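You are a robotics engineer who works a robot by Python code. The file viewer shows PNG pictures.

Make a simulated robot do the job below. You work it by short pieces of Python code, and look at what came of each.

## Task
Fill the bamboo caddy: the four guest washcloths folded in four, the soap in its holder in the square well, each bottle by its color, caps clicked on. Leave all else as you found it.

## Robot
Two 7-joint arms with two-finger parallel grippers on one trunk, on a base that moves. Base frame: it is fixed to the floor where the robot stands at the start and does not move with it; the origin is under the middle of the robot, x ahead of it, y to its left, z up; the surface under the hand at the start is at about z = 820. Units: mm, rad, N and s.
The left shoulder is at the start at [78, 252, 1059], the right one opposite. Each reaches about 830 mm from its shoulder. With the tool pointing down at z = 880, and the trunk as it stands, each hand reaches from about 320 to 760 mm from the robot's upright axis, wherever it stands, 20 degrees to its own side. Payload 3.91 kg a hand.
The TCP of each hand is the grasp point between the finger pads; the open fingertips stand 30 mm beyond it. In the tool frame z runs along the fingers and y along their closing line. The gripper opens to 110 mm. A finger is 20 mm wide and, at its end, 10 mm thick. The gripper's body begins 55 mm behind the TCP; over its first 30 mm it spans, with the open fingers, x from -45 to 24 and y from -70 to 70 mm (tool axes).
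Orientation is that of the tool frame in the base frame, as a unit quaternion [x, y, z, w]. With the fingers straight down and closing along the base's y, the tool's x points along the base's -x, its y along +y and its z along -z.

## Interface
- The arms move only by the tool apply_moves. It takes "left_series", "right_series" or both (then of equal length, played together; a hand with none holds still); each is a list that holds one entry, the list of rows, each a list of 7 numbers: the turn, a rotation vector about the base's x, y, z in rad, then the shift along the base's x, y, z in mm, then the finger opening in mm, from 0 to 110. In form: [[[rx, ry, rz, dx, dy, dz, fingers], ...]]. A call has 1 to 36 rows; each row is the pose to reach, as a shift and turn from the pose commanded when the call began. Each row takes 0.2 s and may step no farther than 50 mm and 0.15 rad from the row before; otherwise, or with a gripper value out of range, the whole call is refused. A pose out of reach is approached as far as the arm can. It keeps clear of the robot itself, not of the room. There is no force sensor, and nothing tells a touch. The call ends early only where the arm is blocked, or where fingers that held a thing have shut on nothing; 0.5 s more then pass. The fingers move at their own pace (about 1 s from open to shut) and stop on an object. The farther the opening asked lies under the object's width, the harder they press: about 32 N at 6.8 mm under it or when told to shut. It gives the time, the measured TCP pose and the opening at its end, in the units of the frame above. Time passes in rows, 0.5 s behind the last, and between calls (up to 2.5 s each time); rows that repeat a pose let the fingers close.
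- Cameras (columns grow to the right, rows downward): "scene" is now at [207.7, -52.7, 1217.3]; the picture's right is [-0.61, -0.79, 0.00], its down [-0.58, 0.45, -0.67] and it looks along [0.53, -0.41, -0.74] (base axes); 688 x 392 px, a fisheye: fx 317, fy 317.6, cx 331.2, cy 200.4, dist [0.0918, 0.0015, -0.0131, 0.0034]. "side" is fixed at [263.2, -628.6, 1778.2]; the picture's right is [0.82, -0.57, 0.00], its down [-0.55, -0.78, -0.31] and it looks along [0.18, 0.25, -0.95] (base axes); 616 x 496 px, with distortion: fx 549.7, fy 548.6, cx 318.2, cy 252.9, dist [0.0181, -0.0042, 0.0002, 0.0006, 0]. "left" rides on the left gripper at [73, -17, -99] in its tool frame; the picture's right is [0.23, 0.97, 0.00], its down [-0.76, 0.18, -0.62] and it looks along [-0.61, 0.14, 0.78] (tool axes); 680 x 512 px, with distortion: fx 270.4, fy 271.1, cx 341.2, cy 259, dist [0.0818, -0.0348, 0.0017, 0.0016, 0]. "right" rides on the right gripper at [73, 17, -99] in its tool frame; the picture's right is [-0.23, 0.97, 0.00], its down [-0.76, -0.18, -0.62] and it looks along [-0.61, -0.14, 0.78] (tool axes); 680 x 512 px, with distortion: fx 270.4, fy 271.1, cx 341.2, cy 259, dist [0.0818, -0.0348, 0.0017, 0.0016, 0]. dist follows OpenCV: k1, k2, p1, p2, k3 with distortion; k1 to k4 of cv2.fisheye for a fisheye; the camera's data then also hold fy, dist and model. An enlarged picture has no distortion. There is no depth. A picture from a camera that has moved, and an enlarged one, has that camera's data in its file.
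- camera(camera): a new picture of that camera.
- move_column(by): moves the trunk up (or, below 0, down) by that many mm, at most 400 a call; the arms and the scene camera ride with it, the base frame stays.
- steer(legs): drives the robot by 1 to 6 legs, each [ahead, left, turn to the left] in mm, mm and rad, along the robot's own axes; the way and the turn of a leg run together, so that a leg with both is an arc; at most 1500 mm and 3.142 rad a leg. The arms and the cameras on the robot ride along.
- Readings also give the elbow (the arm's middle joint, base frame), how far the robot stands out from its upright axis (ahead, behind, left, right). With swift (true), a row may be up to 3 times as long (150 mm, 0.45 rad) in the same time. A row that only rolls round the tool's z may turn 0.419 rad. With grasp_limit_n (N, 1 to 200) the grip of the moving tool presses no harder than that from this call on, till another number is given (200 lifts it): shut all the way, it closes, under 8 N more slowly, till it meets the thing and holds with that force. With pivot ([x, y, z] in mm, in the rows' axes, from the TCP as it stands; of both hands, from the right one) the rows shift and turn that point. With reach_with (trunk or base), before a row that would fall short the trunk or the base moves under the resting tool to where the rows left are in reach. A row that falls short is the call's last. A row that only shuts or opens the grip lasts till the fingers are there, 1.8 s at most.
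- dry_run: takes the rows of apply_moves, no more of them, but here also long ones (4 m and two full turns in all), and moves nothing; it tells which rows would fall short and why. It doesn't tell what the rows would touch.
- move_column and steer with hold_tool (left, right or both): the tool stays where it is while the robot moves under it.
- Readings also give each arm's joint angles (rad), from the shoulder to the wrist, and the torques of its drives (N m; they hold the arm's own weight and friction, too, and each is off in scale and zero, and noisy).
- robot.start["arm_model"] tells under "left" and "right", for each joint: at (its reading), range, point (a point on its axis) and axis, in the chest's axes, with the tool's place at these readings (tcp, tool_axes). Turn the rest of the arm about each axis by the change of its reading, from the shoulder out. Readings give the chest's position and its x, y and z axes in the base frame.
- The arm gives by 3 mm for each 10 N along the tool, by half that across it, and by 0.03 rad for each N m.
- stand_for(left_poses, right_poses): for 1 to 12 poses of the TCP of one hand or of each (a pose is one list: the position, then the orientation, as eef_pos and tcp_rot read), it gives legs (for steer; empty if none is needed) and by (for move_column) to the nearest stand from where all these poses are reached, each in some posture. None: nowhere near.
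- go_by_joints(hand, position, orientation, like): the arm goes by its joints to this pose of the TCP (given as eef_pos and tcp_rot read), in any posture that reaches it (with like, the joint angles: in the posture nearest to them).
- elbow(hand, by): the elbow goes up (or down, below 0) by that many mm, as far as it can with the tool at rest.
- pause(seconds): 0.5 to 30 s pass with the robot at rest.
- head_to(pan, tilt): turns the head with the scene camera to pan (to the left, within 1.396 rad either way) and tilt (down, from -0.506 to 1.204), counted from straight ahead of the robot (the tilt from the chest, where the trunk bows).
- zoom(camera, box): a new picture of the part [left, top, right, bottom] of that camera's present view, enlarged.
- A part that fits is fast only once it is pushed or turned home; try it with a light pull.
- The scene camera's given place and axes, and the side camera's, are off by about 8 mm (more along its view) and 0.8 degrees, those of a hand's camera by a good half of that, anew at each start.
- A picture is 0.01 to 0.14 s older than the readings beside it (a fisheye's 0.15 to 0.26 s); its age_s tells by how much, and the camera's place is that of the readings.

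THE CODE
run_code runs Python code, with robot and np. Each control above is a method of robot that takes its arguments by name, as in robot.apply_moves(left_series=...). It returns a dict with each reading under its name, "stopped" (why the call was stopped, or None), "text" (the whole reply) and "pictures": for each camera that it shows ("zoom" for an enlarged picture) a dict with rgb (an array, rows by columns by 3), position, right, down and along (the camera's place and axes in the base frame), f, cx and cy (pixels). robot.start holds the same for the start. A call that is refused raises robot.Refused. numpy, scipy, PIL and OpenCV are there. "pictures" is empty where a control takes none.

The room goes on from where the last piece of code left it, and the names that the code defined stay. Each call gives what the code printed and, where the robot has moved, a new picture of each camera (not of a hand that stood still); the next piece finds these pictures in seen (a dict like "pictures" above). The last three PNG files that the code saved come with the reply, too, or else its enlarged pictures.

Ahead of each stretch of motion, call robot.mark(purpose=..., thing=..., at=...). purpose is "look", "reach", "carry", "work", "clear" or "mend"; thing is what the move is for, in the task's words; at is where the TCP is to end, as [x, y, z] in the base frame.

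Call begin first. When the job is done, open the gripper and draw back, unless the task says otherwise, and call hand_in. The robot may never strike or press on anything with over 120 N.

Request:
begin()

```text
The code runs in /workdir/runs/start0.
time: 0.0
left_eef_pos: [431.5, -23.7, 1032.5]
left_tcp_rot: [-0.003, 1.0, 0.002, -0.004]
left_opening: 109.9
left_joint angles: [2.487, 0.166, -1.477, 1.649, 1.937, -1.693, 1.527]
left_joint torques: [15.55, 1.4, 7.62, -1.8, 0.01, 0.08, -0.03]
left_elbow: [390.1, 278.1, 1174.9]
right_eef_pos: [294.8, -432.0, 1008.2]
right_tcp_rot: [0.001, 1.0, -0.001, -0.002]
right_opening: 109.9
right_joint angles: [-0.559, 1.454, 1.686, 2.307, 1.932, -2.014, 0.7]
right_joint torques: [4.65, 6.1, 5.68, -1.66, 0.03, 0.0, 0.01]
right_elbow: [67.9, -586.1, 1057.9]
trunk travel left (down, up): [-321.0, 193.0]
robot x, y, heading: [-1.8, 1.6, 0.002]
stands out: [480.0, 310.0, 330.0, 650.0]
chest position: [60.7, -0.1, 1069.5]
chest axes: [[0.8437, 0.0, -0.5368], [0.0, 1.0, 0.0], [0.5368, 0.0, 0.8437]]
head pan, tilt: [-0.661, 0.834]
at 0 s; pictures: scene, right, left, side
```

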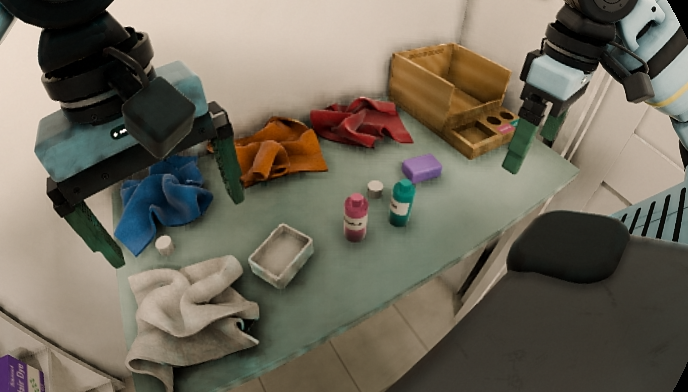

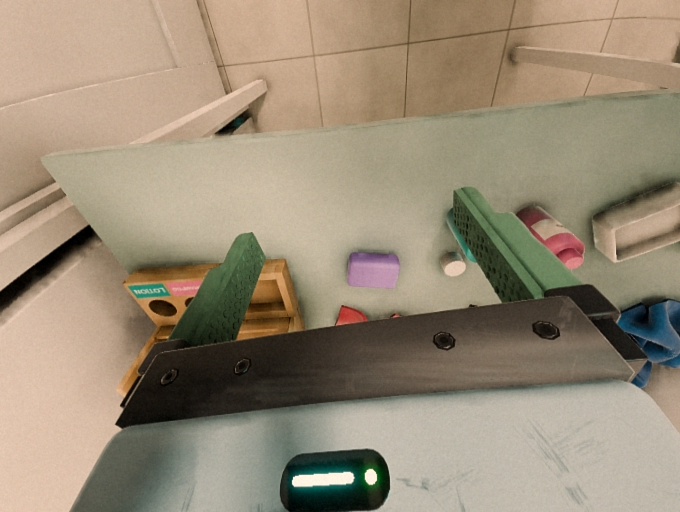

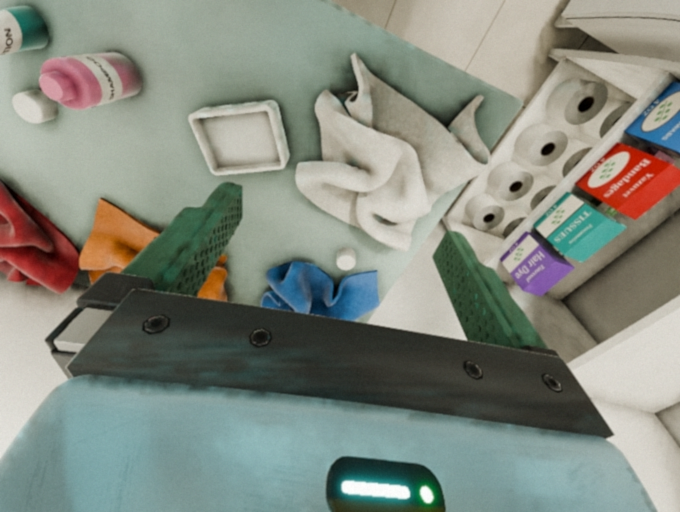

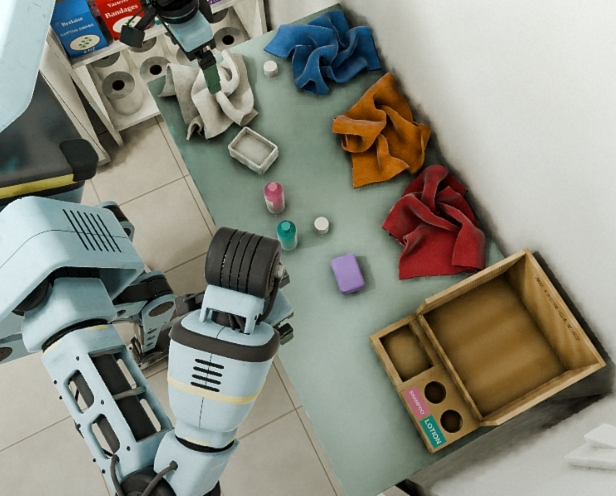

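```python
import json, pprint
for k,v in robot.start.items():
    if k not in ('pictures','text'):
        print(k, v)
for k,p in robot.start['pictures'].items():
    print(k, {a:(b if a!='rgb' else b.shape) for a,b in p.items()})
z1=robot.zoom(camera='side', box=[350,230,616,470])
z2=robot.zoom(camera='side', box=[140,0,440,240])
z3=robot.zoom(camera='side', box=[210,110,400,310])
print({a:(b if a!='rgb' else b.shape) for a,b in z1['pictures']['zoom'].items()})
print(z1['text'])
```

```text
stopped None
time 0.0
left_eef_pos [431.5, -23.7, 1032.5]
left_tcp_rot [-0.003, 1.0, 0.002, -0.004]
left_opening 109.9
left_joint angles [2.487, 0.166, -1.477, 1.649, 1.937, -1.693, 1.527]
left_joint torques [15.55, 1.4, 7.62, -1.8, 0.01, 0.08, -0.03]
left_elbow [390.1, 278.1, 1174.9]
right_eef_pos [294.8, -432.0, 1008.2]
right_tcp_rot [0.001, 1.0, -0.001, -0.002]
right_opening 109.9
right_joint angles [-0.559, 1.454, 1.686, 2.307, 1.932, -2.014, 0.7]
right_joint torques [4.65, 6.1, 5.68, -1.66, 0.03, 0.0, 0.01]
right_elbow [67.9, -586.1, 1057.9]
trunk travel left (down, up) [-321.0, 193.0]
robot x, y, heading [-1.8, 1.6, 0.002]
stands out [480.0, 310.0, 330.0, 650.0]
chest position [60.7, -0.1, 1069.5]
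chest axes [[0.8437, 0.0, -0.5368], [0.0, 1.0, 0.0], [0.5368, 0.0, 0.8437]]
head pan, tilt [-0.661, 0.834]
arm_model {'left': {'at': [2.48727, 0.16668, -1.47602, 1.64881, 1.93714, -1.69349, 1.52681], 'range': [[-1.15192, 2.96706], [-0.40143, 2.56563], [-2.56563, 2.56563], [0.03491, 2.51327], [-2.86234, 2.86234], [-2.00713, 2.00713], [-3.00197, 3.00197]], 'point': [[20.0, 182.0, 0.0], [20.0, 252.0, 0.0], [79.9, 268.6, 78.1], [220.5, 277.8, 266.1], [236.4, 182.9, 302.4], [231.9, -24.2, 328.9], [261.1, -24.0, 282.3]], 'axis': [[0.0, -1.0, 0.0], [-0.7935, 0.0, 0.6086], [-0.6002, -0.1659, -0.7825], [0.7994, -0.0933, -0.5934], [0.0214, 0.9917, -0.127], [-0.8468, -0.0495, -0.5295], [-0.53, -0.0034, 0.848]], 'slides': [False, False, False, False, False, False, False], 'tcp': [332.6, -23.6, 167.8], 'tool_axes': [[-0.8479, -0.0056, -0.53], [-0.0066, 1.0, -0.0001], [0.53, 0.0034, -0.848]]}, 'right': {'at': [-0.55868, 1.45438, 1.68686, 2.30785, 1.93173, -2.01481, 0.70058], 'range': [[-1.15192, 2.96706], [-0.40143, 2.56563], [-2.56563, 2.56563], [0.03491, 2.51327], [-2.86234, 2.86234], [-2.00713, 2.00713], [-3.00197, 3.00197]], 'point': [[20.0, -182.0, 0.0], [20.0, -252.0, 0.0], [13.9, -351.2, -9.8], [12.3, -586.0, -5.8], [54.4, -553.2, 81.9], [128.8, -431.6, 234.7], [158.1, -431.7, 188.1]], 'axis': [[0.0, -1.0, 0.0], [-0.848, 0.0, 0.5301], [-0.0616, -0.9932, -0.0985], [-0.9032, 0.0134, 0.429], [0.3559, 0.5822, 0.731], [0.5435, -0.7653, 0.3449], [0.5337, -0.0021, -0.8457]], 'slides': [False, False, False, False, False, False, False], 'tcp': [230.2, -432.0, 74.0], 'tool_axes': [[-0.8457, 0.0013, -0.5337], [0.0022, 1.0, -0.0011], [0.5337, -0.0021, -0.8457]]}}
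scene {'position': array([ 207.7,  -52.7, 1217.3]), 'right': array([-0.6137, -0.7895,  0.    ]), 'down': array([-0.585 ,  0.4547, -0.6715]), 'along': array([ 0.5302, -0.4121, -0.741 ]), 'f': 317.0, 'cx': 331.2, 'cy': 200.4, 'fy': 317.6, 'dist': array([ 0.0918,  0.0015, -0.0131,  0.0034]), 'model': 'fisheye', 'age_s': 0.262, 'rgb': (392, 688, 3)}
right {'position': array([ 222.2, -414.5, 1107.4]), 'right': array([ 0.2291,  0.9734, -0.0036]), 'down': array([ 0.7641, -0.1775,  0.6202]), 'along': array([ 0.603 , -0.1449, -0.7844]), 'f': 270.4, 'cx': 341.2, 'cy': 259.0, 'fy': 271.1, 'dist': array([ 0.0818, -0.0348,  0.0017,  0.0016,  0.    ]), 'model': 'radial', 'age_s': 0.043, 'rgb': (512, 680, 3)}
left {'position': array([ 359.4,  -41.5, 1132.3]), 'right': array([-0.232 ,  0.9727,  0.0049]), 'down': array([0.7662, 0.1797, 0.617 ]), 'along': array([ 0.5993,  0.1469, -0.787 ]), 'f': 270.4, 'cx': 341.2, 'cy': 259.0, 'fy': 271.1, 'dist': array([ 0.0818, -0.0348,  0.0017,  0.0016,  0.    ]), 'model': 'radial', 'age_s': 0.025, 'rgb': (512, 680, 3)}
side {'position': array([ 263.2, -628.6, 1778.2]), 'right': array([ 0.8182, -0.5749,  0.    ]), 'down': array([-0.5463, -0.7776, -0.3112]), 'along': array([ 0.1789,  0.2546, -0.9503]), 'f': 549.7, 'cx': 318.2, 'cy': 252.9, 'fy': 548.6, 'dist': array([ 0.0181, -0.0042,  0.0002,  0.0006,  0.    ]), 'model': 'radial', 'age_s': 0.043, 'rgb': (496, 616, 3)}
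{'position': array([ 263.2, -628.6, 1778.2]), 'right': array([ 0.8182, -0.5749,  0.    ]), 'down': array([-0.5463, -0.7776, -0.3112]), 'along': array([ 0.1789,  0.2546, -0.9503]), 'f': 1147.5, 'cx': -34.1, 'cy': 47.8, 'age_s': 0.043, 'rgb': (500, 616, 3)}
2.09 times; it has an f, cx and cy of its own
at 0 s; pictures: 002_zoom.png, 003_zoom.png, 004_zoom.png
```

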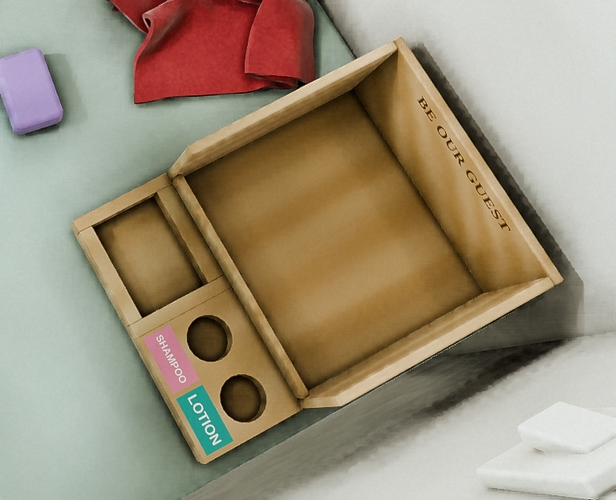

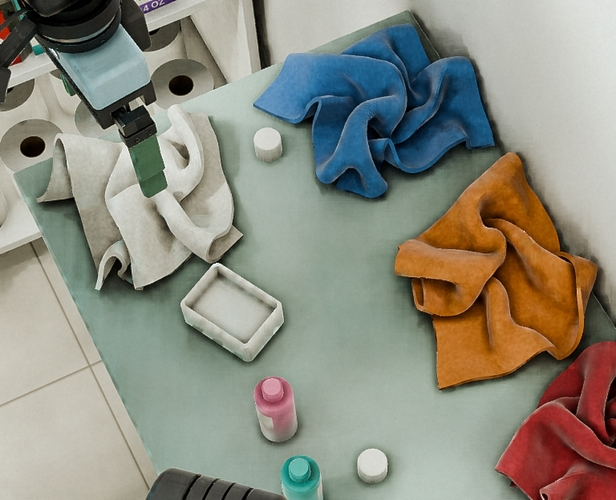

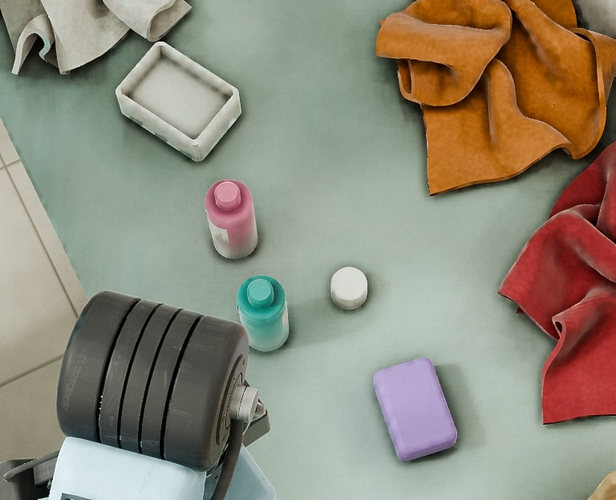

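```python
import cv2
from PIL import Image, ImageDraw
from scipy.spatial.transform import Rotation as Rot
np.set_printoptions(precision=3, suppress=True, linewidth=160)
def camR(p):
    return np.array([p['right'],p['down'],p['along']],float)
def Kof(p):
    return np.array([[p['f'],0,p['cx']],[0,p.get('fy',p['f']),p['cy']],[0,0,1.]])
def proj(p,P):
    P=np.atleast_2d(np.asarray(P,float))
    C=(P-p['position'])@camR(p).T
    x=C[:,0]/C[:,2]; y=C[:,1]/C[:,2]
    m=p.get('model'); d=p.get('dist')
    if d is not None and m=='fisheye':
        r=np.hypot(C[:,0],C[:,1])+1e-12; th=np.arctan2(r,C[:,2])
        td=th*(1+d[0]*th**2+d[1]*th**4+d[2]*th**6+d[3]*th**8)
        x=td*C[:,0]/r; y=td*C[:,1]/r
    elif d is not None:
        r2=x*x+y*y; r2c=np.minimum(r2,2.6)
        k=1+d[0]*r2c+d[1]*r2c*r2c+d[4]*r2c**3
        x,y=x*k+2*d[2]*x*y+d[3]*(r2+2*x*x), y*k+d[2]*(r2+2*y*y)+2*d[3]*x*y
        x=np.where(C[:,2]>0,x,1e3)
    else:
        x=np.where(C[:,2]>0,x,1e3)
    return np.stack([p['f']*x+p['cx'],p.get('fy',p['f'])*y+p['cy']],1)
def ray(p,uv):
    uv=np.asarray(uv,float).reshape(1,1,2)
    m=p.get('model'); d=p.get('dist'); K=Kof(p)
    if d is not None and m=='fisheye':
        n=cv2.fisheye.undistortPoints(uv,K,np.array(d,float).reshape(4,1)).ravel()
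    elif d is not None:
        n=cv2.undistortPointsIter(uv,K,np.array(d,float),None,None,(3,100,1e-8)).ravel()
    else:
        n=np.array([(uv[0,0,0]-p['cx'])/p['f'],(uv[0,0,1]-p['cy'])/p.get('fy',p['f'])])
    v=camR(p).T@np.array([n[0],n[1],1.]); return v/np.linalg.norm(v)
def onz(p,uv,z):
    v=ray(p,uv); o=np.array(p['position'],float); return o+v*(z-o[2])/v[2]
def tri(*obs):
    A=np.zeros((3,3)); b=np.zeros(3); L=[]
    for p,uv in obs:
        v=ray(p,uv); M=np.eye(3)-np.outer(v,v); A+=M; b+=M@p['position']; L.append((M,np.array(p['position'])))
    X=np.linalg.solve(A,b)
    return X,[round(float(np.linalg.norm(M@(X-o))),1) for M,o in L]
def topmap(p,z,x0,x1,y0,y1,s=1.0,grid=50,name=None):
    # picture up = +x, picture left = +y
    xs=np.arange(x1,x0,-1/s); ys=np.arange(y1,y0,-1/s)
    X,Y=np.meshgrid(xs,ys,indexing='ij')
    uv=proj(p,np.stack([X.ravel(),Y.ravel(),np.full(X.size,z)],1)).astype(np.float32)
    im=cv2.remap(np.ascontiguousarray(p['rgb']),uv[:,0].reshape(X.shape),uv[:,1].reshape(X.shape),cv2.INTER_CUBIC)
    if grid:
        ov=im.copy()
        for gx in range(int(np.ceil(x0/grid))*grid,int(x1)+1,grid):
            r=int(round((x1-gx)*s)); cv2.line(ov,(0,r),(im.shape[1],r),(255,255,0),1)
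        for gy in range(int(np.ceil(y0/grid))*grid,int(y1)+1,grid):
            c=int(round((y1-gy)*s)); cv2.line(ov,(c,0),(c,im.shape[0]),(255,255,0),1)
        im=cv2.addWeighted(ov,0.3,im,0.7,0)
        for gx in range(int(np.ceil(x0/grid))*grid,int(x1)+1,grid):
            r=int(round((x1-gx)*s)); cv2.putText(im,str(gx),(2,r-2),0,0.4,(0,0,0),1,cv2.LINE_AA)
        for gy in range(int(np.ceil(y0/grid))*grid,int(y1)+1,grid):
            c=int(round((y1-gy)*s)); cv2.putText(im,str(gy),(c+1,11),0,0.4,(0,0,0),1,cv2.LINE_AA)
    if name: Image.fromarray(im).save(name)
    return im
S0=robot.start['pictures']
topmap(S0['side'],820,250,850,-850,200,1.1,name='m_side.png')
topmap(S0['scene'],820,250,850,-850,200,1.1,name='m_scene.png')
topmap(S0['left'],820,250,850,-850,200,1.1,name='m_left.png')
```

```text
at 0 s; pictures: m_side.png, m_scene.png, m_left.png
```

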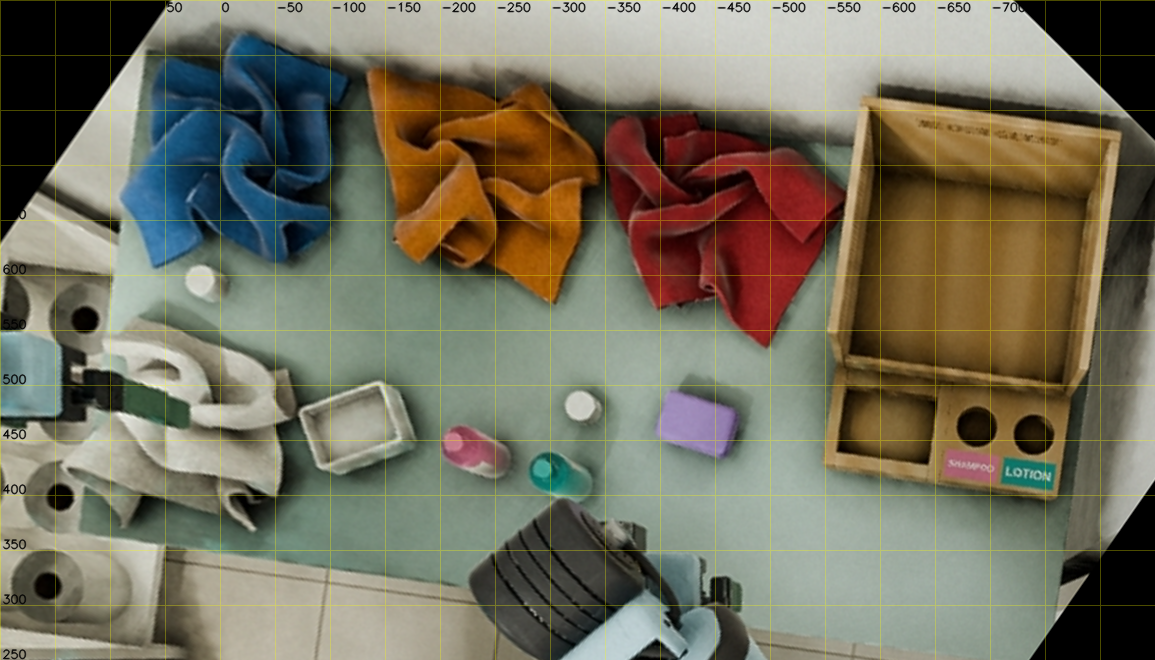

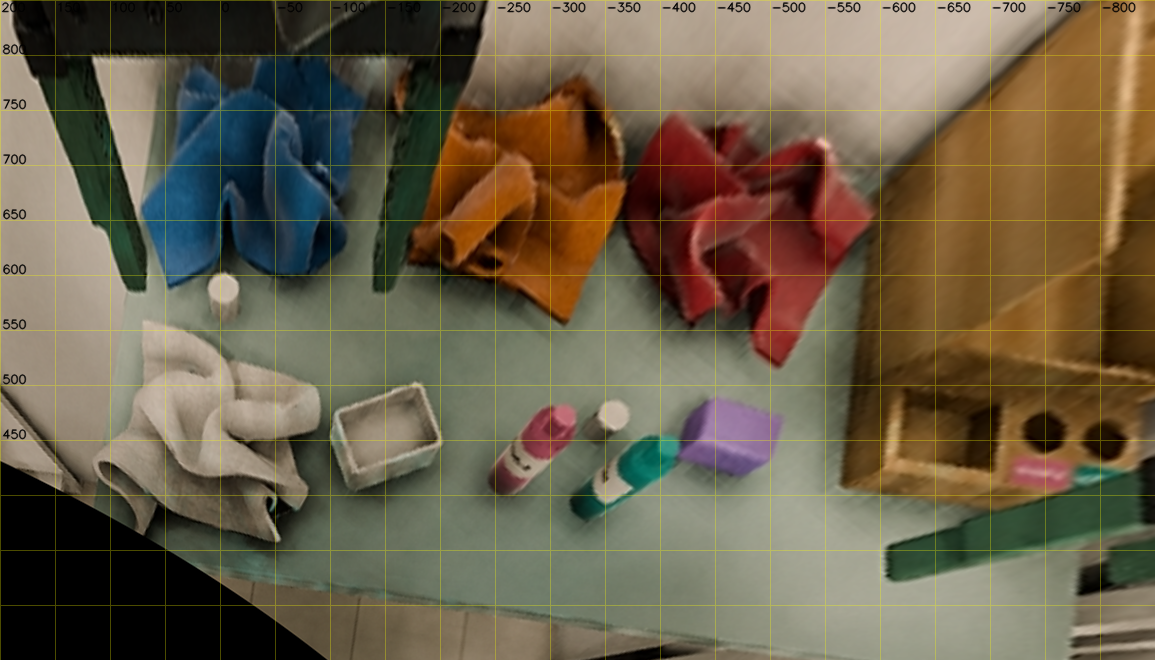

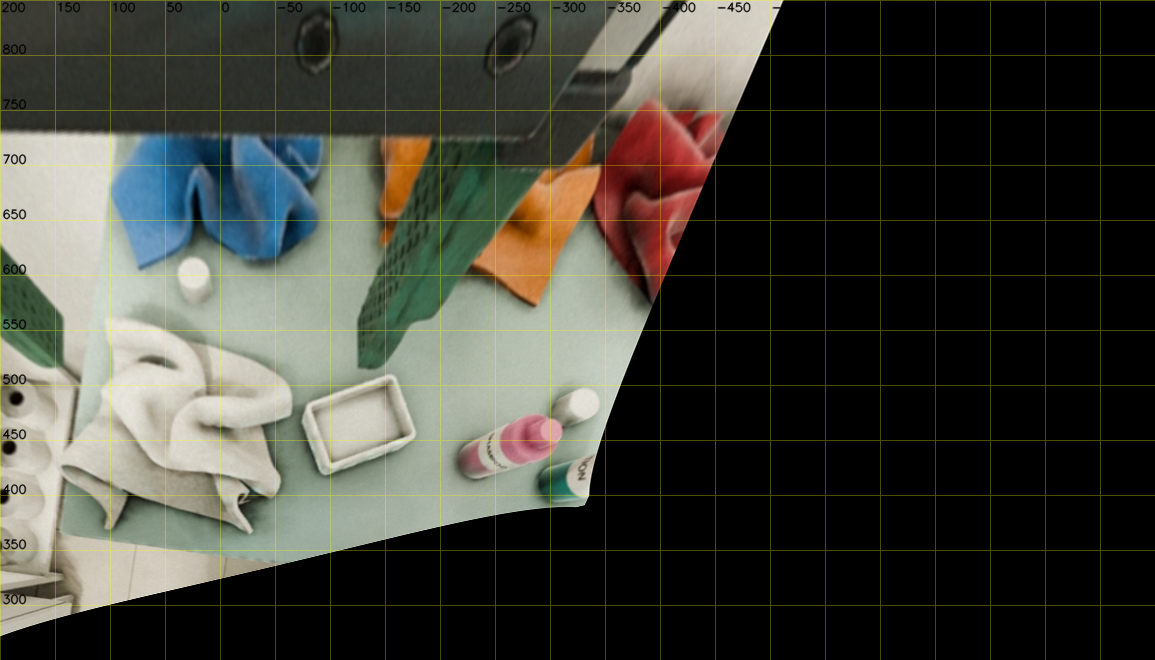

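```python
def Z(cam,box):
    return robot.zoom(camera=cam,box=[int(b) for b in box])['pictures']['zoom']
def up(p,box,k,name=None,ticks=None):
    # crop+upsample with pixel ticks in source coordinates
    l,t,r,b=box
    im=cv2.resize(np.ascontiguousarray(p['rgb'][t:b,l:r]),None,fx=k,fy=k,interpolation=cv2.INTER_CUBIC)
    if name: Image.fromarray(im).save(name)
    return im
zb_scene=Z('scene',[320,150,450,250])
zb_left=Z('left',[0,0,160,130])
zb_right=Z('right',[430,180,600,300])
for z in (zb_scene,zb_left,zb_right): print({a:(b if a!='rgb' else b.shape) for a,b in z.items()})
```

```text
{'position': array([ 207.7,  -52.7, 1217.3]), 'right': array([-0.614, -0.789,  0.   ]), 'down': array([-0.585,  0.455, -0.671]), 'along': array([ 0.53 , -0.412, -0.741]), 'f': 1614.2, 'cx': 57.5, 'cy': 346.0, 'age_s': 0.262, 'rgb': (688, 688, 3)}
{'position': array([ 359.4,  -41.5, 1132.3]), 'right': array([-0.232,  0.973,  0.005]), 'down': array([0.766, 0.18 , 0.617]), 'along': array([ 0.599,  0.147, -0.787]), 'f': 920.9, 'cx': 1253.2, 'cy': 934.8, 'age_s': 0.025, 'rgb': (513, 680, 3)}
{'position': array([ 222.2, -414.5, 1107.4]), 'right': array([ 0.229,  0.973, -0.004]), 'down': array([ 0.764, -0.177,  0.62 ]), 'along': array([ 0.603, -0.145, -0.784]), 'f': 1153.0, 'cx': -373.0, 'cy': 336.1, 'age_s': 0.043, 'rgb': (513, 680, 3)}
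at 0 s; pictures: 005_zoom.png, 006_zoom.png, 007_zoom.png
```

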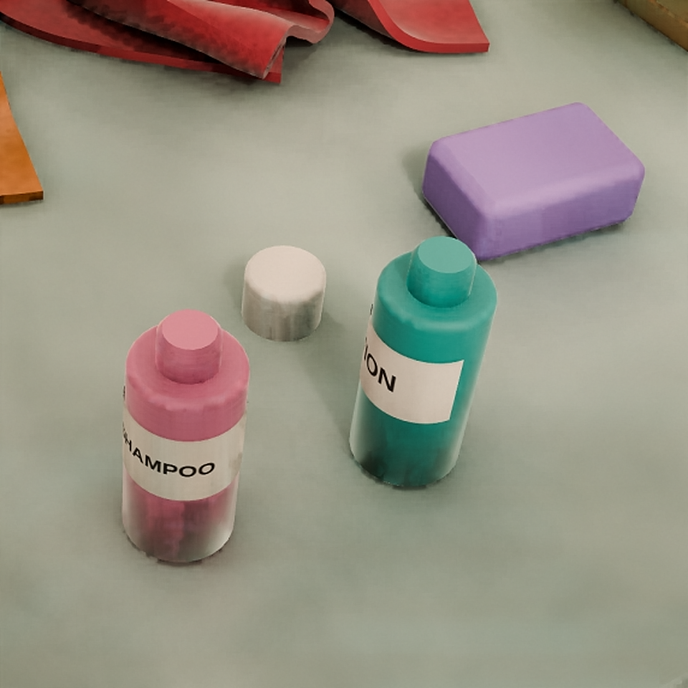

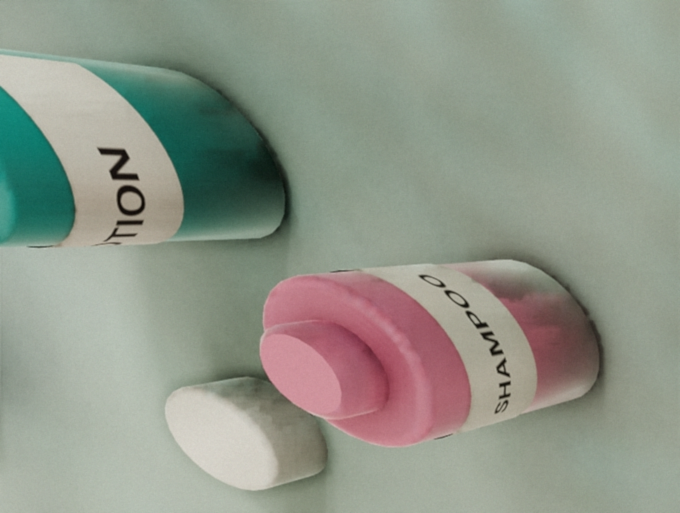

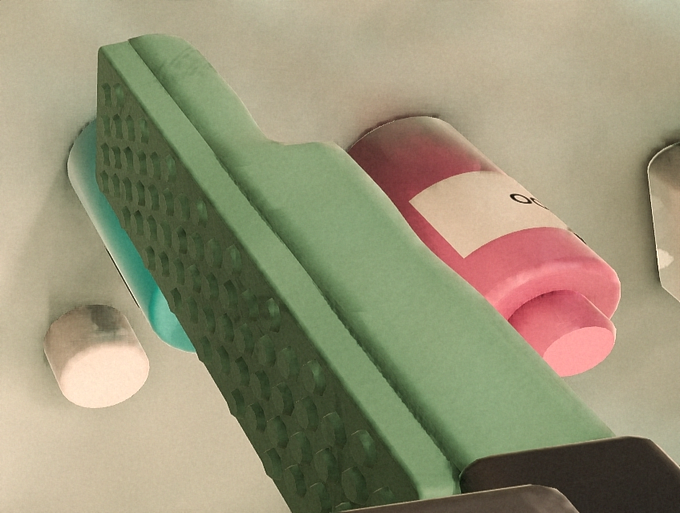

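```python
zd_scene=Z('scene',[235,210,335,300])
zd_left=Z('left',[175,80,305,190])
zd_side=Z('side',[205,105,310,190])
for z in (zd_scene,zd_left,zd_side): print(z['f'],z['rgb'].shape)
```

```text
2083.8 (688, 688, 3)
1298.3 (513, 680, 3)
3226.6 (500, 616, 3)
at 0 s; pictures: 008_zoom.png, 009_zoom.png, 010_zoom.png
```

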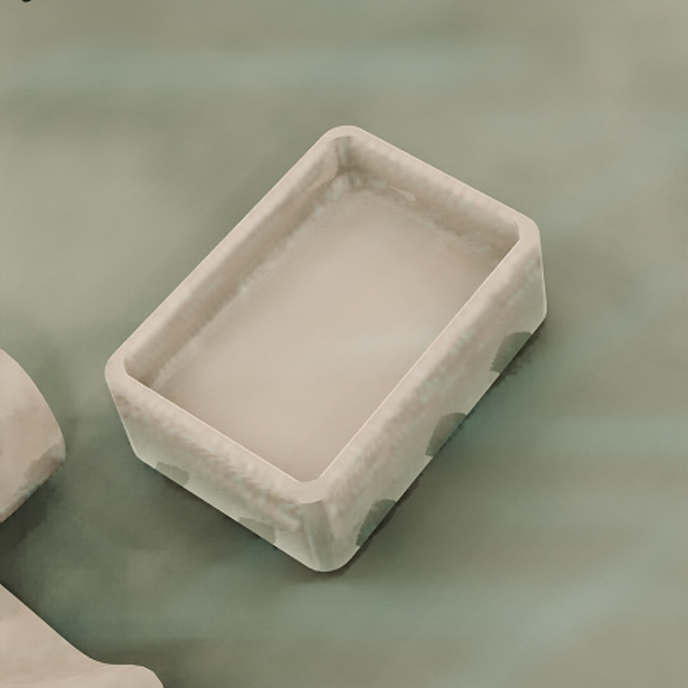

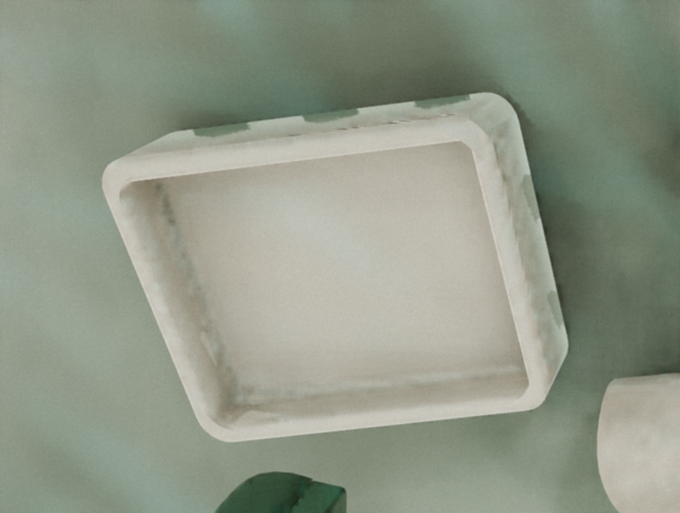

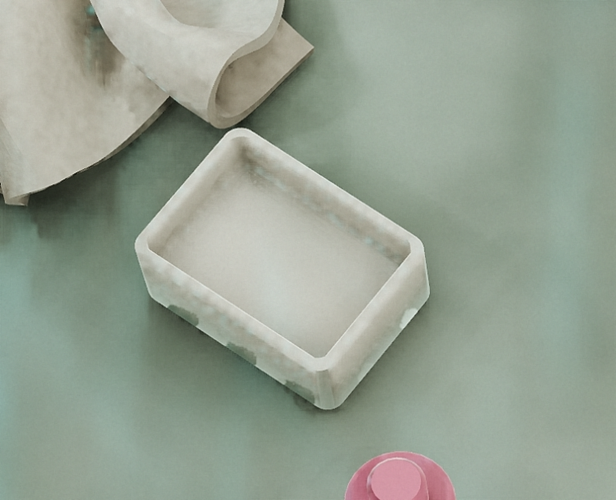

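```python
zc_scene=Z('scene',[425,80,535,170])
zc_right=Z('right',[110,240,310,390])
zc_side=Z('side',[355,300,505,460])
for z in (zc_scene,zc_right,zc_side): print(z['f'],z['rgb'].shape)
```

```text
1552.4 (688, 688, 3)
943.9 (513, 680, 3)
1721.5 (500, 616, 3)
at 0 s; pictures: 011_zoom.png, 012_zoom.png, 013_zoom.png
```

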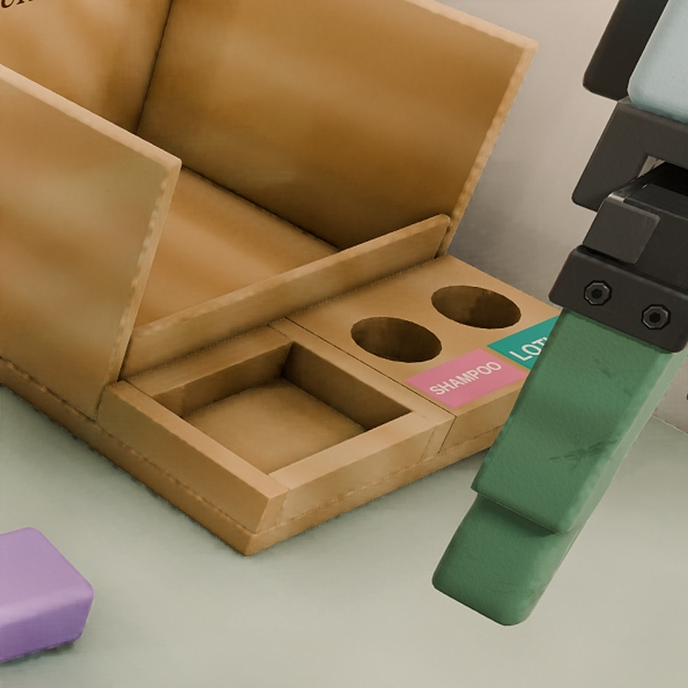

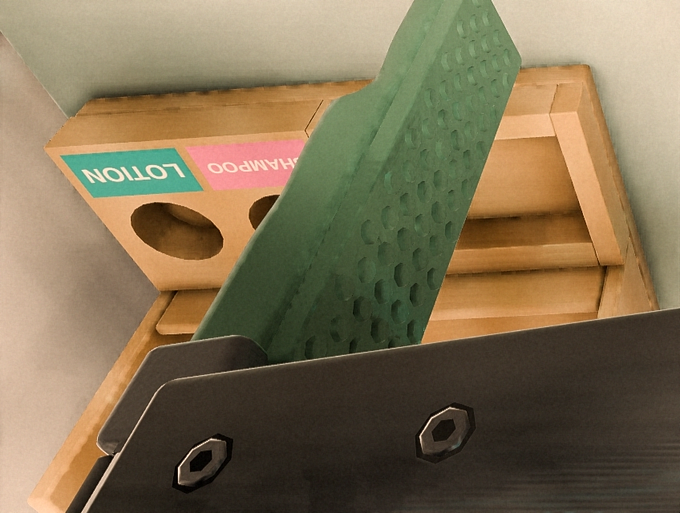

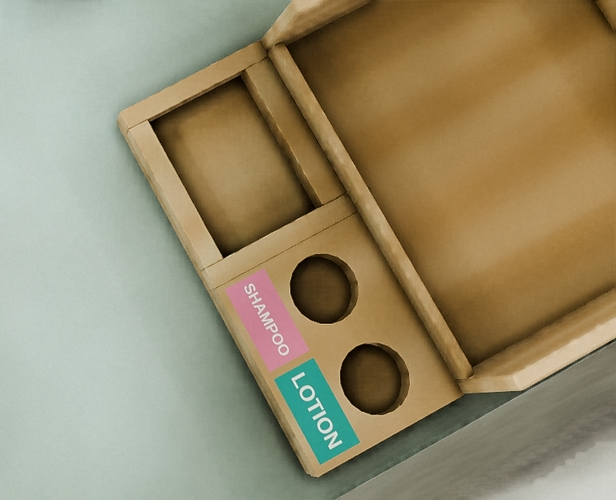

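```python
zs_side=Z('side',[250,170,380,300])
zs_right=Z('right',[320,230,480,350])
zs_right2=Z('right',[560,160,680,290])
for z in (zs_side,zs_right,zs_right2): print(z['f'],z['rgb'].shape)
```

```text
2113.3 (500, 616, 3)
1169.0 (513, 680, 3)
1113.5 (513, 680, 3)
at 0 s; pictures: 014_zoom.png, 015_zoom.png, 016_zoom.png
```

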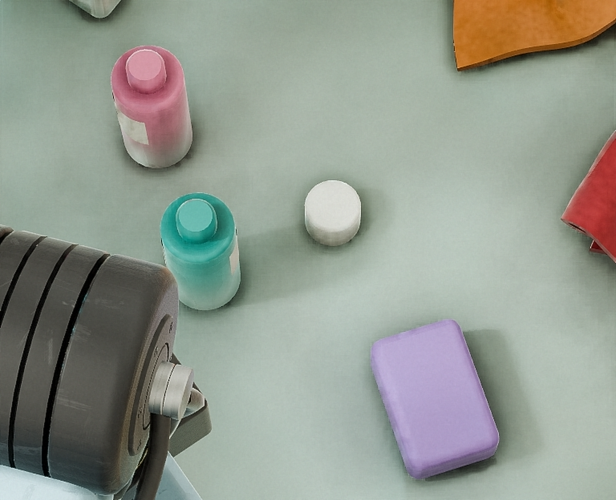

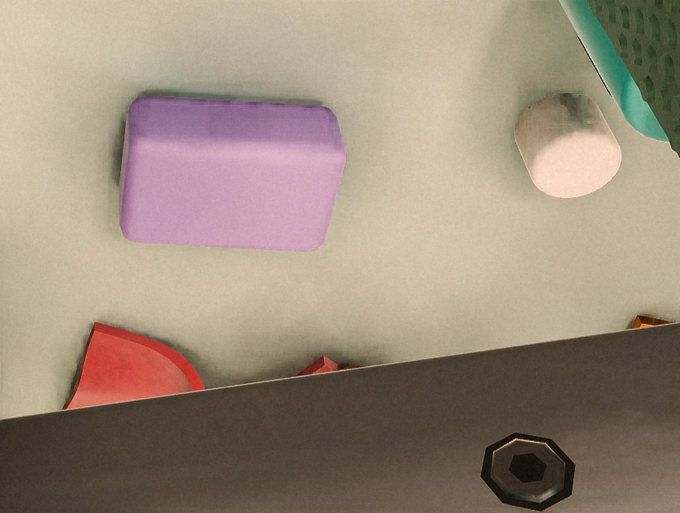

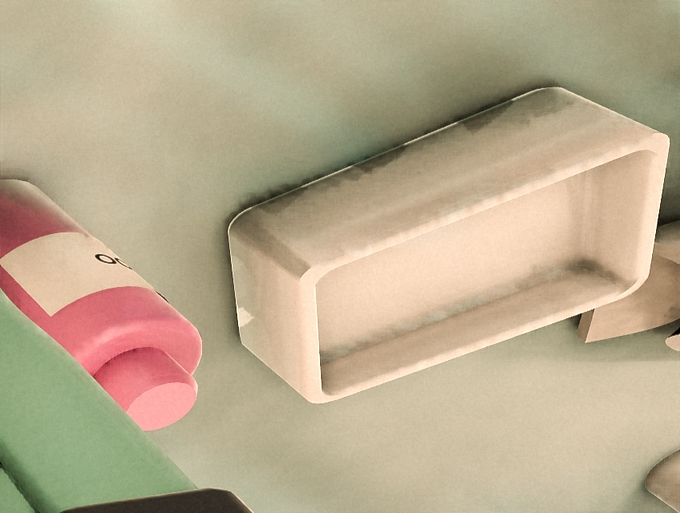

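```python
from scipy.optimize import least_squares
for z,n in ((zb_scene,'scene'),(zd_scene,'scene'),(zc_scene,'scene'),(zb_left,'left'),(zd_left,'left'),(zb_right,'right'),(zc_right,'right'),(zs_right,'right'),(zs_right2,'right'),(zd_side,'side'),(zc_side,'side'),(zs_side,'side')): z['cam']=n
for n in S0: S0[n]['cam']=n
OBS={
'pinktop':[(zb_scene,(189,330)),(zb_left,(302,375)),(zb_right,(578,351)),(zs_side,(146,66)),(zs_right2,(161,406)),(zd_side,(396,478))],
'tealtop':[(zb_scene,(444,255)),(zs_side,(196,216))],
'capB':[(zb_scene,(285,272)),(zb_left,(218,437)),(zb_right,(101,376)),(zs_side,(332,206)),(zs_right,(575,168))],
'orange':[(zb_scene,(43,192)),(zs_side,(457,68)),(zs_right,(640,316))],
'red':[(zb_scene,(489,43)),(zs_right,(95,323))],
'dA':[(zd_scene,(310,483)),(zd_left,(465,141)),(zd_side,(148,245)),(zs_right2,(652,151))],
'dB':[(zd_scene,(519,229)),(zd_left,(120,185)),(zd_side,(320,359)),(zs_right2,(318,279))],
'dC':[(zd_scene,(343,136)),(zd_left,(225,428)),(zd_side,(411,246)),(zs_right2,(324,394))],
'dD':[(zd_scene,(123,366)),(zd_left,(527,393)),(zd_side,(240,136)),(zs_right2,(636,283))],
'LFR':[(zc_right,(61,155)),(zc_side,(322,464))],
'LFL':[(zc_right,(176,149)),(zc_side,(275,380))],
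'LBL':[(zc_right,(202,190)),(zc_side,(311,358)),(zc_scene,(487,346))],
'LBR':[(zc_right,(93,198)),(zc_side,(359,442))],
'SFL':[(zc_side,(226,291)),(zc_scene,(451,409))],
'SBL':[(zc_side,(262,269)),(zc_scene,(403,381))],
'SBR':[(zc_side,(308,353)),(zc_scene,(481,349)),(zc_right,(214,189))],
'SFR':[(zc_side,(273,375)),(zc_scene,(529,376)),(zc_right,(187,148))],
'holeS':[(zc_side,(323,288)),(zc_scene,(396,339))],
'holeL':[(zc_side,(374,378)),(zc_scene,(476,306)),(zc_right,(177,231))],
'wFL':[(zc_side,(149,121)),(zc_scene,(268,475)),(zc_right,(557,136))],
'wFR':[(zc_side,(222,258)),(zc_scene,(414,411))],
'wBR':[(zc_side,(316,208)),(zc_scene,(293,341))],
'wBL':[(zc_side,(243,72)),(zc_scene,(152,397))],
}
def corr(p,c):
    # c: rotation vector + shift, both in the camera's own axes
    q=dict(p); R=camR(p); Rn=Rot.from_rotvec(c[:3]).as_matrix().T@R
    q['right'],q['down'],q['along']=Rn; q['position']=np.array(p['position'],float)+R.T@c[3:6]
    return q
def BA(OBS,sig,pix=1.5,extra=None):
    cams=list(sig); names=list(OBS)
    X0=np.array([tri(*OBS[n])[0] for n in names])
    def f(x):
        C={c:x[6*i:6*i+6] for i,c in enumerate(cams)}; X=x[6*len(cams):].reshape(-1,3); r=[]
        for n,P in zip(names,X):
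            for p,uv in OBS[n]: r+=list((proj(corr(p,C[p['cam']]),P)[0]-uv)/pix)
        for c in cams: r+=list(C[c]/np.array([sig[c][0]]*3+[sig[c][1]]*3))
        if extra: r+=list(extra(dict(zip(names,X))))
        return np.array(r)
    s=least_squares(f,np.r_[np.zeros(6*len(cams)),X0.ravel()],loss='soft_l1',x_scale='jac')
    C={c:s.x[6*i:6*i+6] for i,c in enumerate(cams)}; X=dict(zip(names,s.x[6*len(cams):].reshape(-1,3)))
    for n in names: print(n,X[n].round(1),[np.round(proj(corr(p,C[p['cam']]),X[n])[0]-uv,1).tolist() for p,uv in OBS[n]])
    for c in cams: print(c,np.degrees(C[c][:3]),C[c][3:])
    return C,X
def ex(X):
    g=[['dA','dB','dC','dD'],['LFR','LFL','LBL','LBR','SFL','SBL','SBR','SFR','holeS','holeL','wFL','wFR','wBR','wBL'],['pinktop','tealtop'],['orange','red']]
    r=[]
    for a in g:
        zz=np.array([X[n][2] for n in a]); r+=list((zz-zz.mean())/0.7)
    return r
CC,XX=BA(OBS,{'scene':(0.010,6),'side':(0.010,6),'left':(0.006,4),'right':(0.006,4)},extra=ex)
```

```text
pinktop [ 434.  -239.9  900. ] [[-0.3, 0.9], [0.3, -0.8], [0.1, 0.8], [-0.7, -1.5], [-0.0, 0.9], [0.7, 2.7]]
tealtop [ 412.1 -314.6  899.9] [[0.4, 0.3], [0.5, -0.8]]
capB [ 479.  -325.1  834.3] [[0.7, -1.1], [-0.1, 1.0], [2.1, -0.2], [0.9, 0.6], [-0.3, -2.8]]
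orange [ 575.  -295.5  817.4] [[-1.0, 0.2], [-0.7, 2.6], [-0.2, 0.8]]
red [ 534.3 -489.2  817.3] [[0.4, 1.5], [0.0, 1.6]]
dA [ 423.3 -100.5  849.1] [[0.6, -1.1], [0.6, 1.0], [-1.6, -0.2], [-0.6, -3.1]]
dB [ 447.6 -167.2  848.4] [[1.4, 0.8], [-0.5, 1.2], [0.9, -0.9], [0.6, -1.0]]
dC [ 494.2 -149.8  847.3] [[-5.1, 0.2], [-3.5, -0.9], [1.6, 0.5], [1.6, -0.0]]
dD [469.3 -83.7 849.2] [[-0.4, -0.4], [1.2, -1.8], [-2.2, -0.1], [-2.0, 2.7]]
LFR [ 403.1 -748.3  842.6] [[0.3, 1.2], [-1.0, 0.9]]
LFL [ 409.7 -702.   842.8] [[-0.2, -0.2], [0.2, -0.4]]
LBL [ 431.7 -704.6  843.2] [[1.5, -0.6], [0.7, 0.8], [0.4, -0.2]]
LBR [ 425.8 -751.1  843.1] [[0.7, -0.3], [0.2, 0.8]]
SFL [ 416.3 -651.7  842.7] [[0.1, -0.4], [0.3, -0.1]]
SBL [ 439.  -653.8  842.9] [[0.4, -0.4], [0.3, 0.4]]
SBR [ 432.4 -700.9  842.8] [[0.2, -1.0], [-0.3, -0.1], [-0.8, -0.5]]
SFR [ 410.1 -698.8  842.5] [[-1.0, -1.0], [-1.2, -1.0], [-3.0, -0.4]]
holeS [ 458.8 -680.   842.8] [[-0.3, 0.3], [-0.2, -0.3]]
holeL [ 451.9 -730.9  842.6] [[-0.4, 0.9], [0.4, -0.4], [0.9, 0.5]]
wFL [ 436.4 -556.1  842.9] [[-1.0, -0.3], [-1.8, -0.6], [-1.9, -0.7]]
wFR [ 424.5 -637.5  843.2] [[-0.0, 0.8], [-0.6, 0.4]]
wBR [ 483.9 -644.2  842.8] [[1.5, -3.5], [1.6, 0.9]]
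wBL [ 495.9 -564.1  842.7] [[0.4, -1.1], [0.7, 0.1]]
scene [-0.002 -0.739  0.066] [-20.522  -0.481   1.211]
side [ 0.157 -0.381 -0.101] [ 2.944 -3.381 -0.842]
left [-0.095 -0.297 -0.373] [-3.337 -1.888 -0.516]
right [-0.129 -0.19   0.087] [ 0.308 -2.354 -2.014]
at 0 s; pictures: none, as the robot has not moved
```

```python
def cz(p): return corr(p,CC[p['cam']])
def hcat(ims,name):
    h=max(i.shape[0] for i in ims)
    im=np.hstack([np.pad(i,((0,h-i.shape[0]),(0,4),(0,0))) for i in ims]); Image.fromarray(im).save(name); return im
hcat([topmap(cz(p),848.5,405,515,-185,-65,5,grid=10) for p in (zd_left,zd_side)],'a.png')
hcat([topmap(cz(p),848.5,405,515,-185,-65,5,grid=10) for p in (zd_scene,zs_right2)],'b.png')
topmap(cz(zc_side),842.8,385,530,-780,-535,5,grid=10,name='c.png');
```

```text
at 0 s; pictures: a.png, b.png, c.png
```

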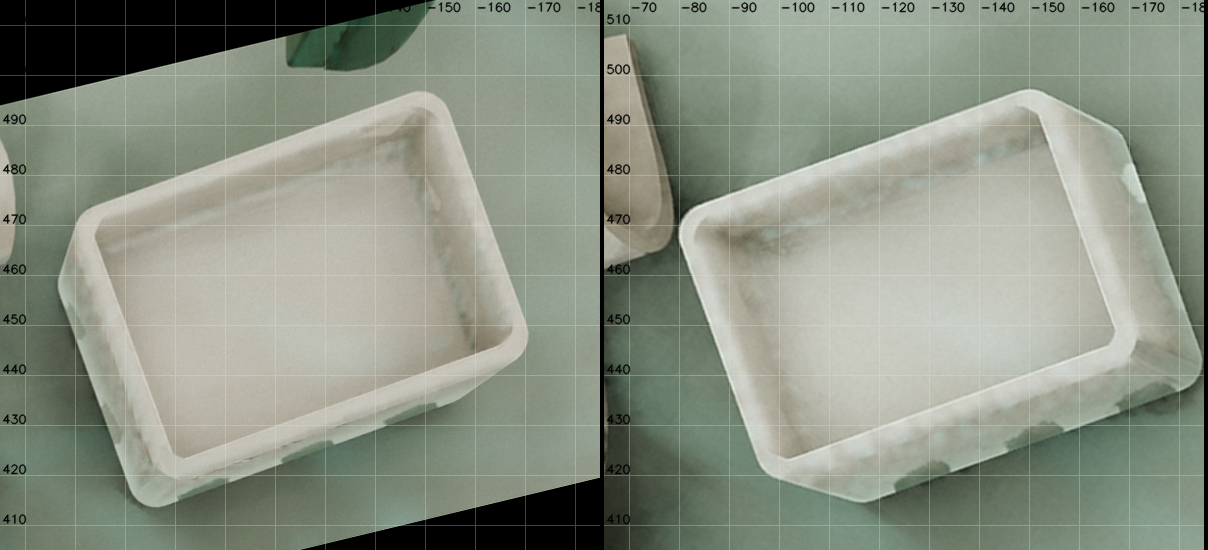

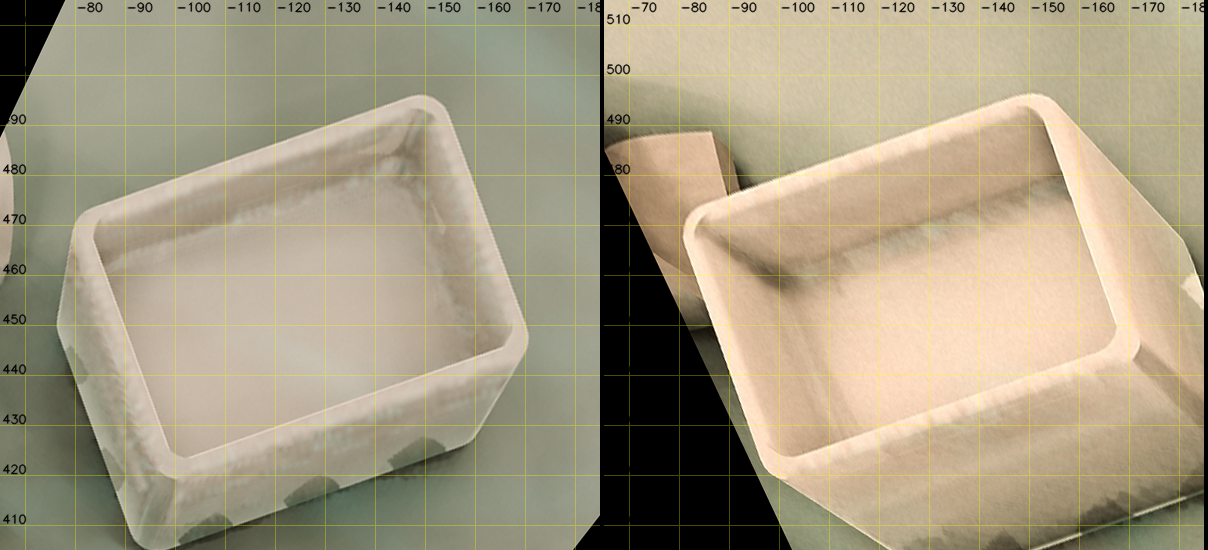

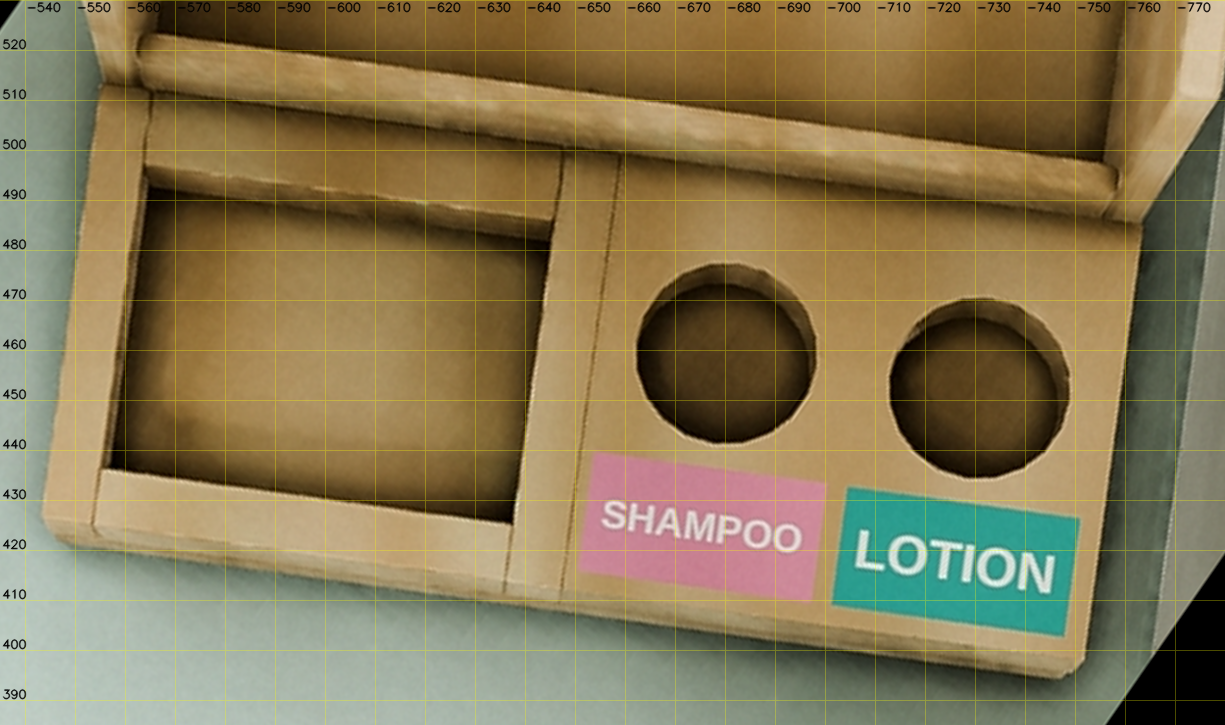

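```python
zw1=Z('side',[330,260,616,496]); zw1['cam']='side'
zw2=Z('right',[0,0,340,430]); zw2['cam']='right'
zw3=Z('scene',[370,0,688,230]); zw3['cam']='scene'
```

```text
at 0 s; pictures: 017_zoom.png, 018_zoom.png, 019_zoom.png
```

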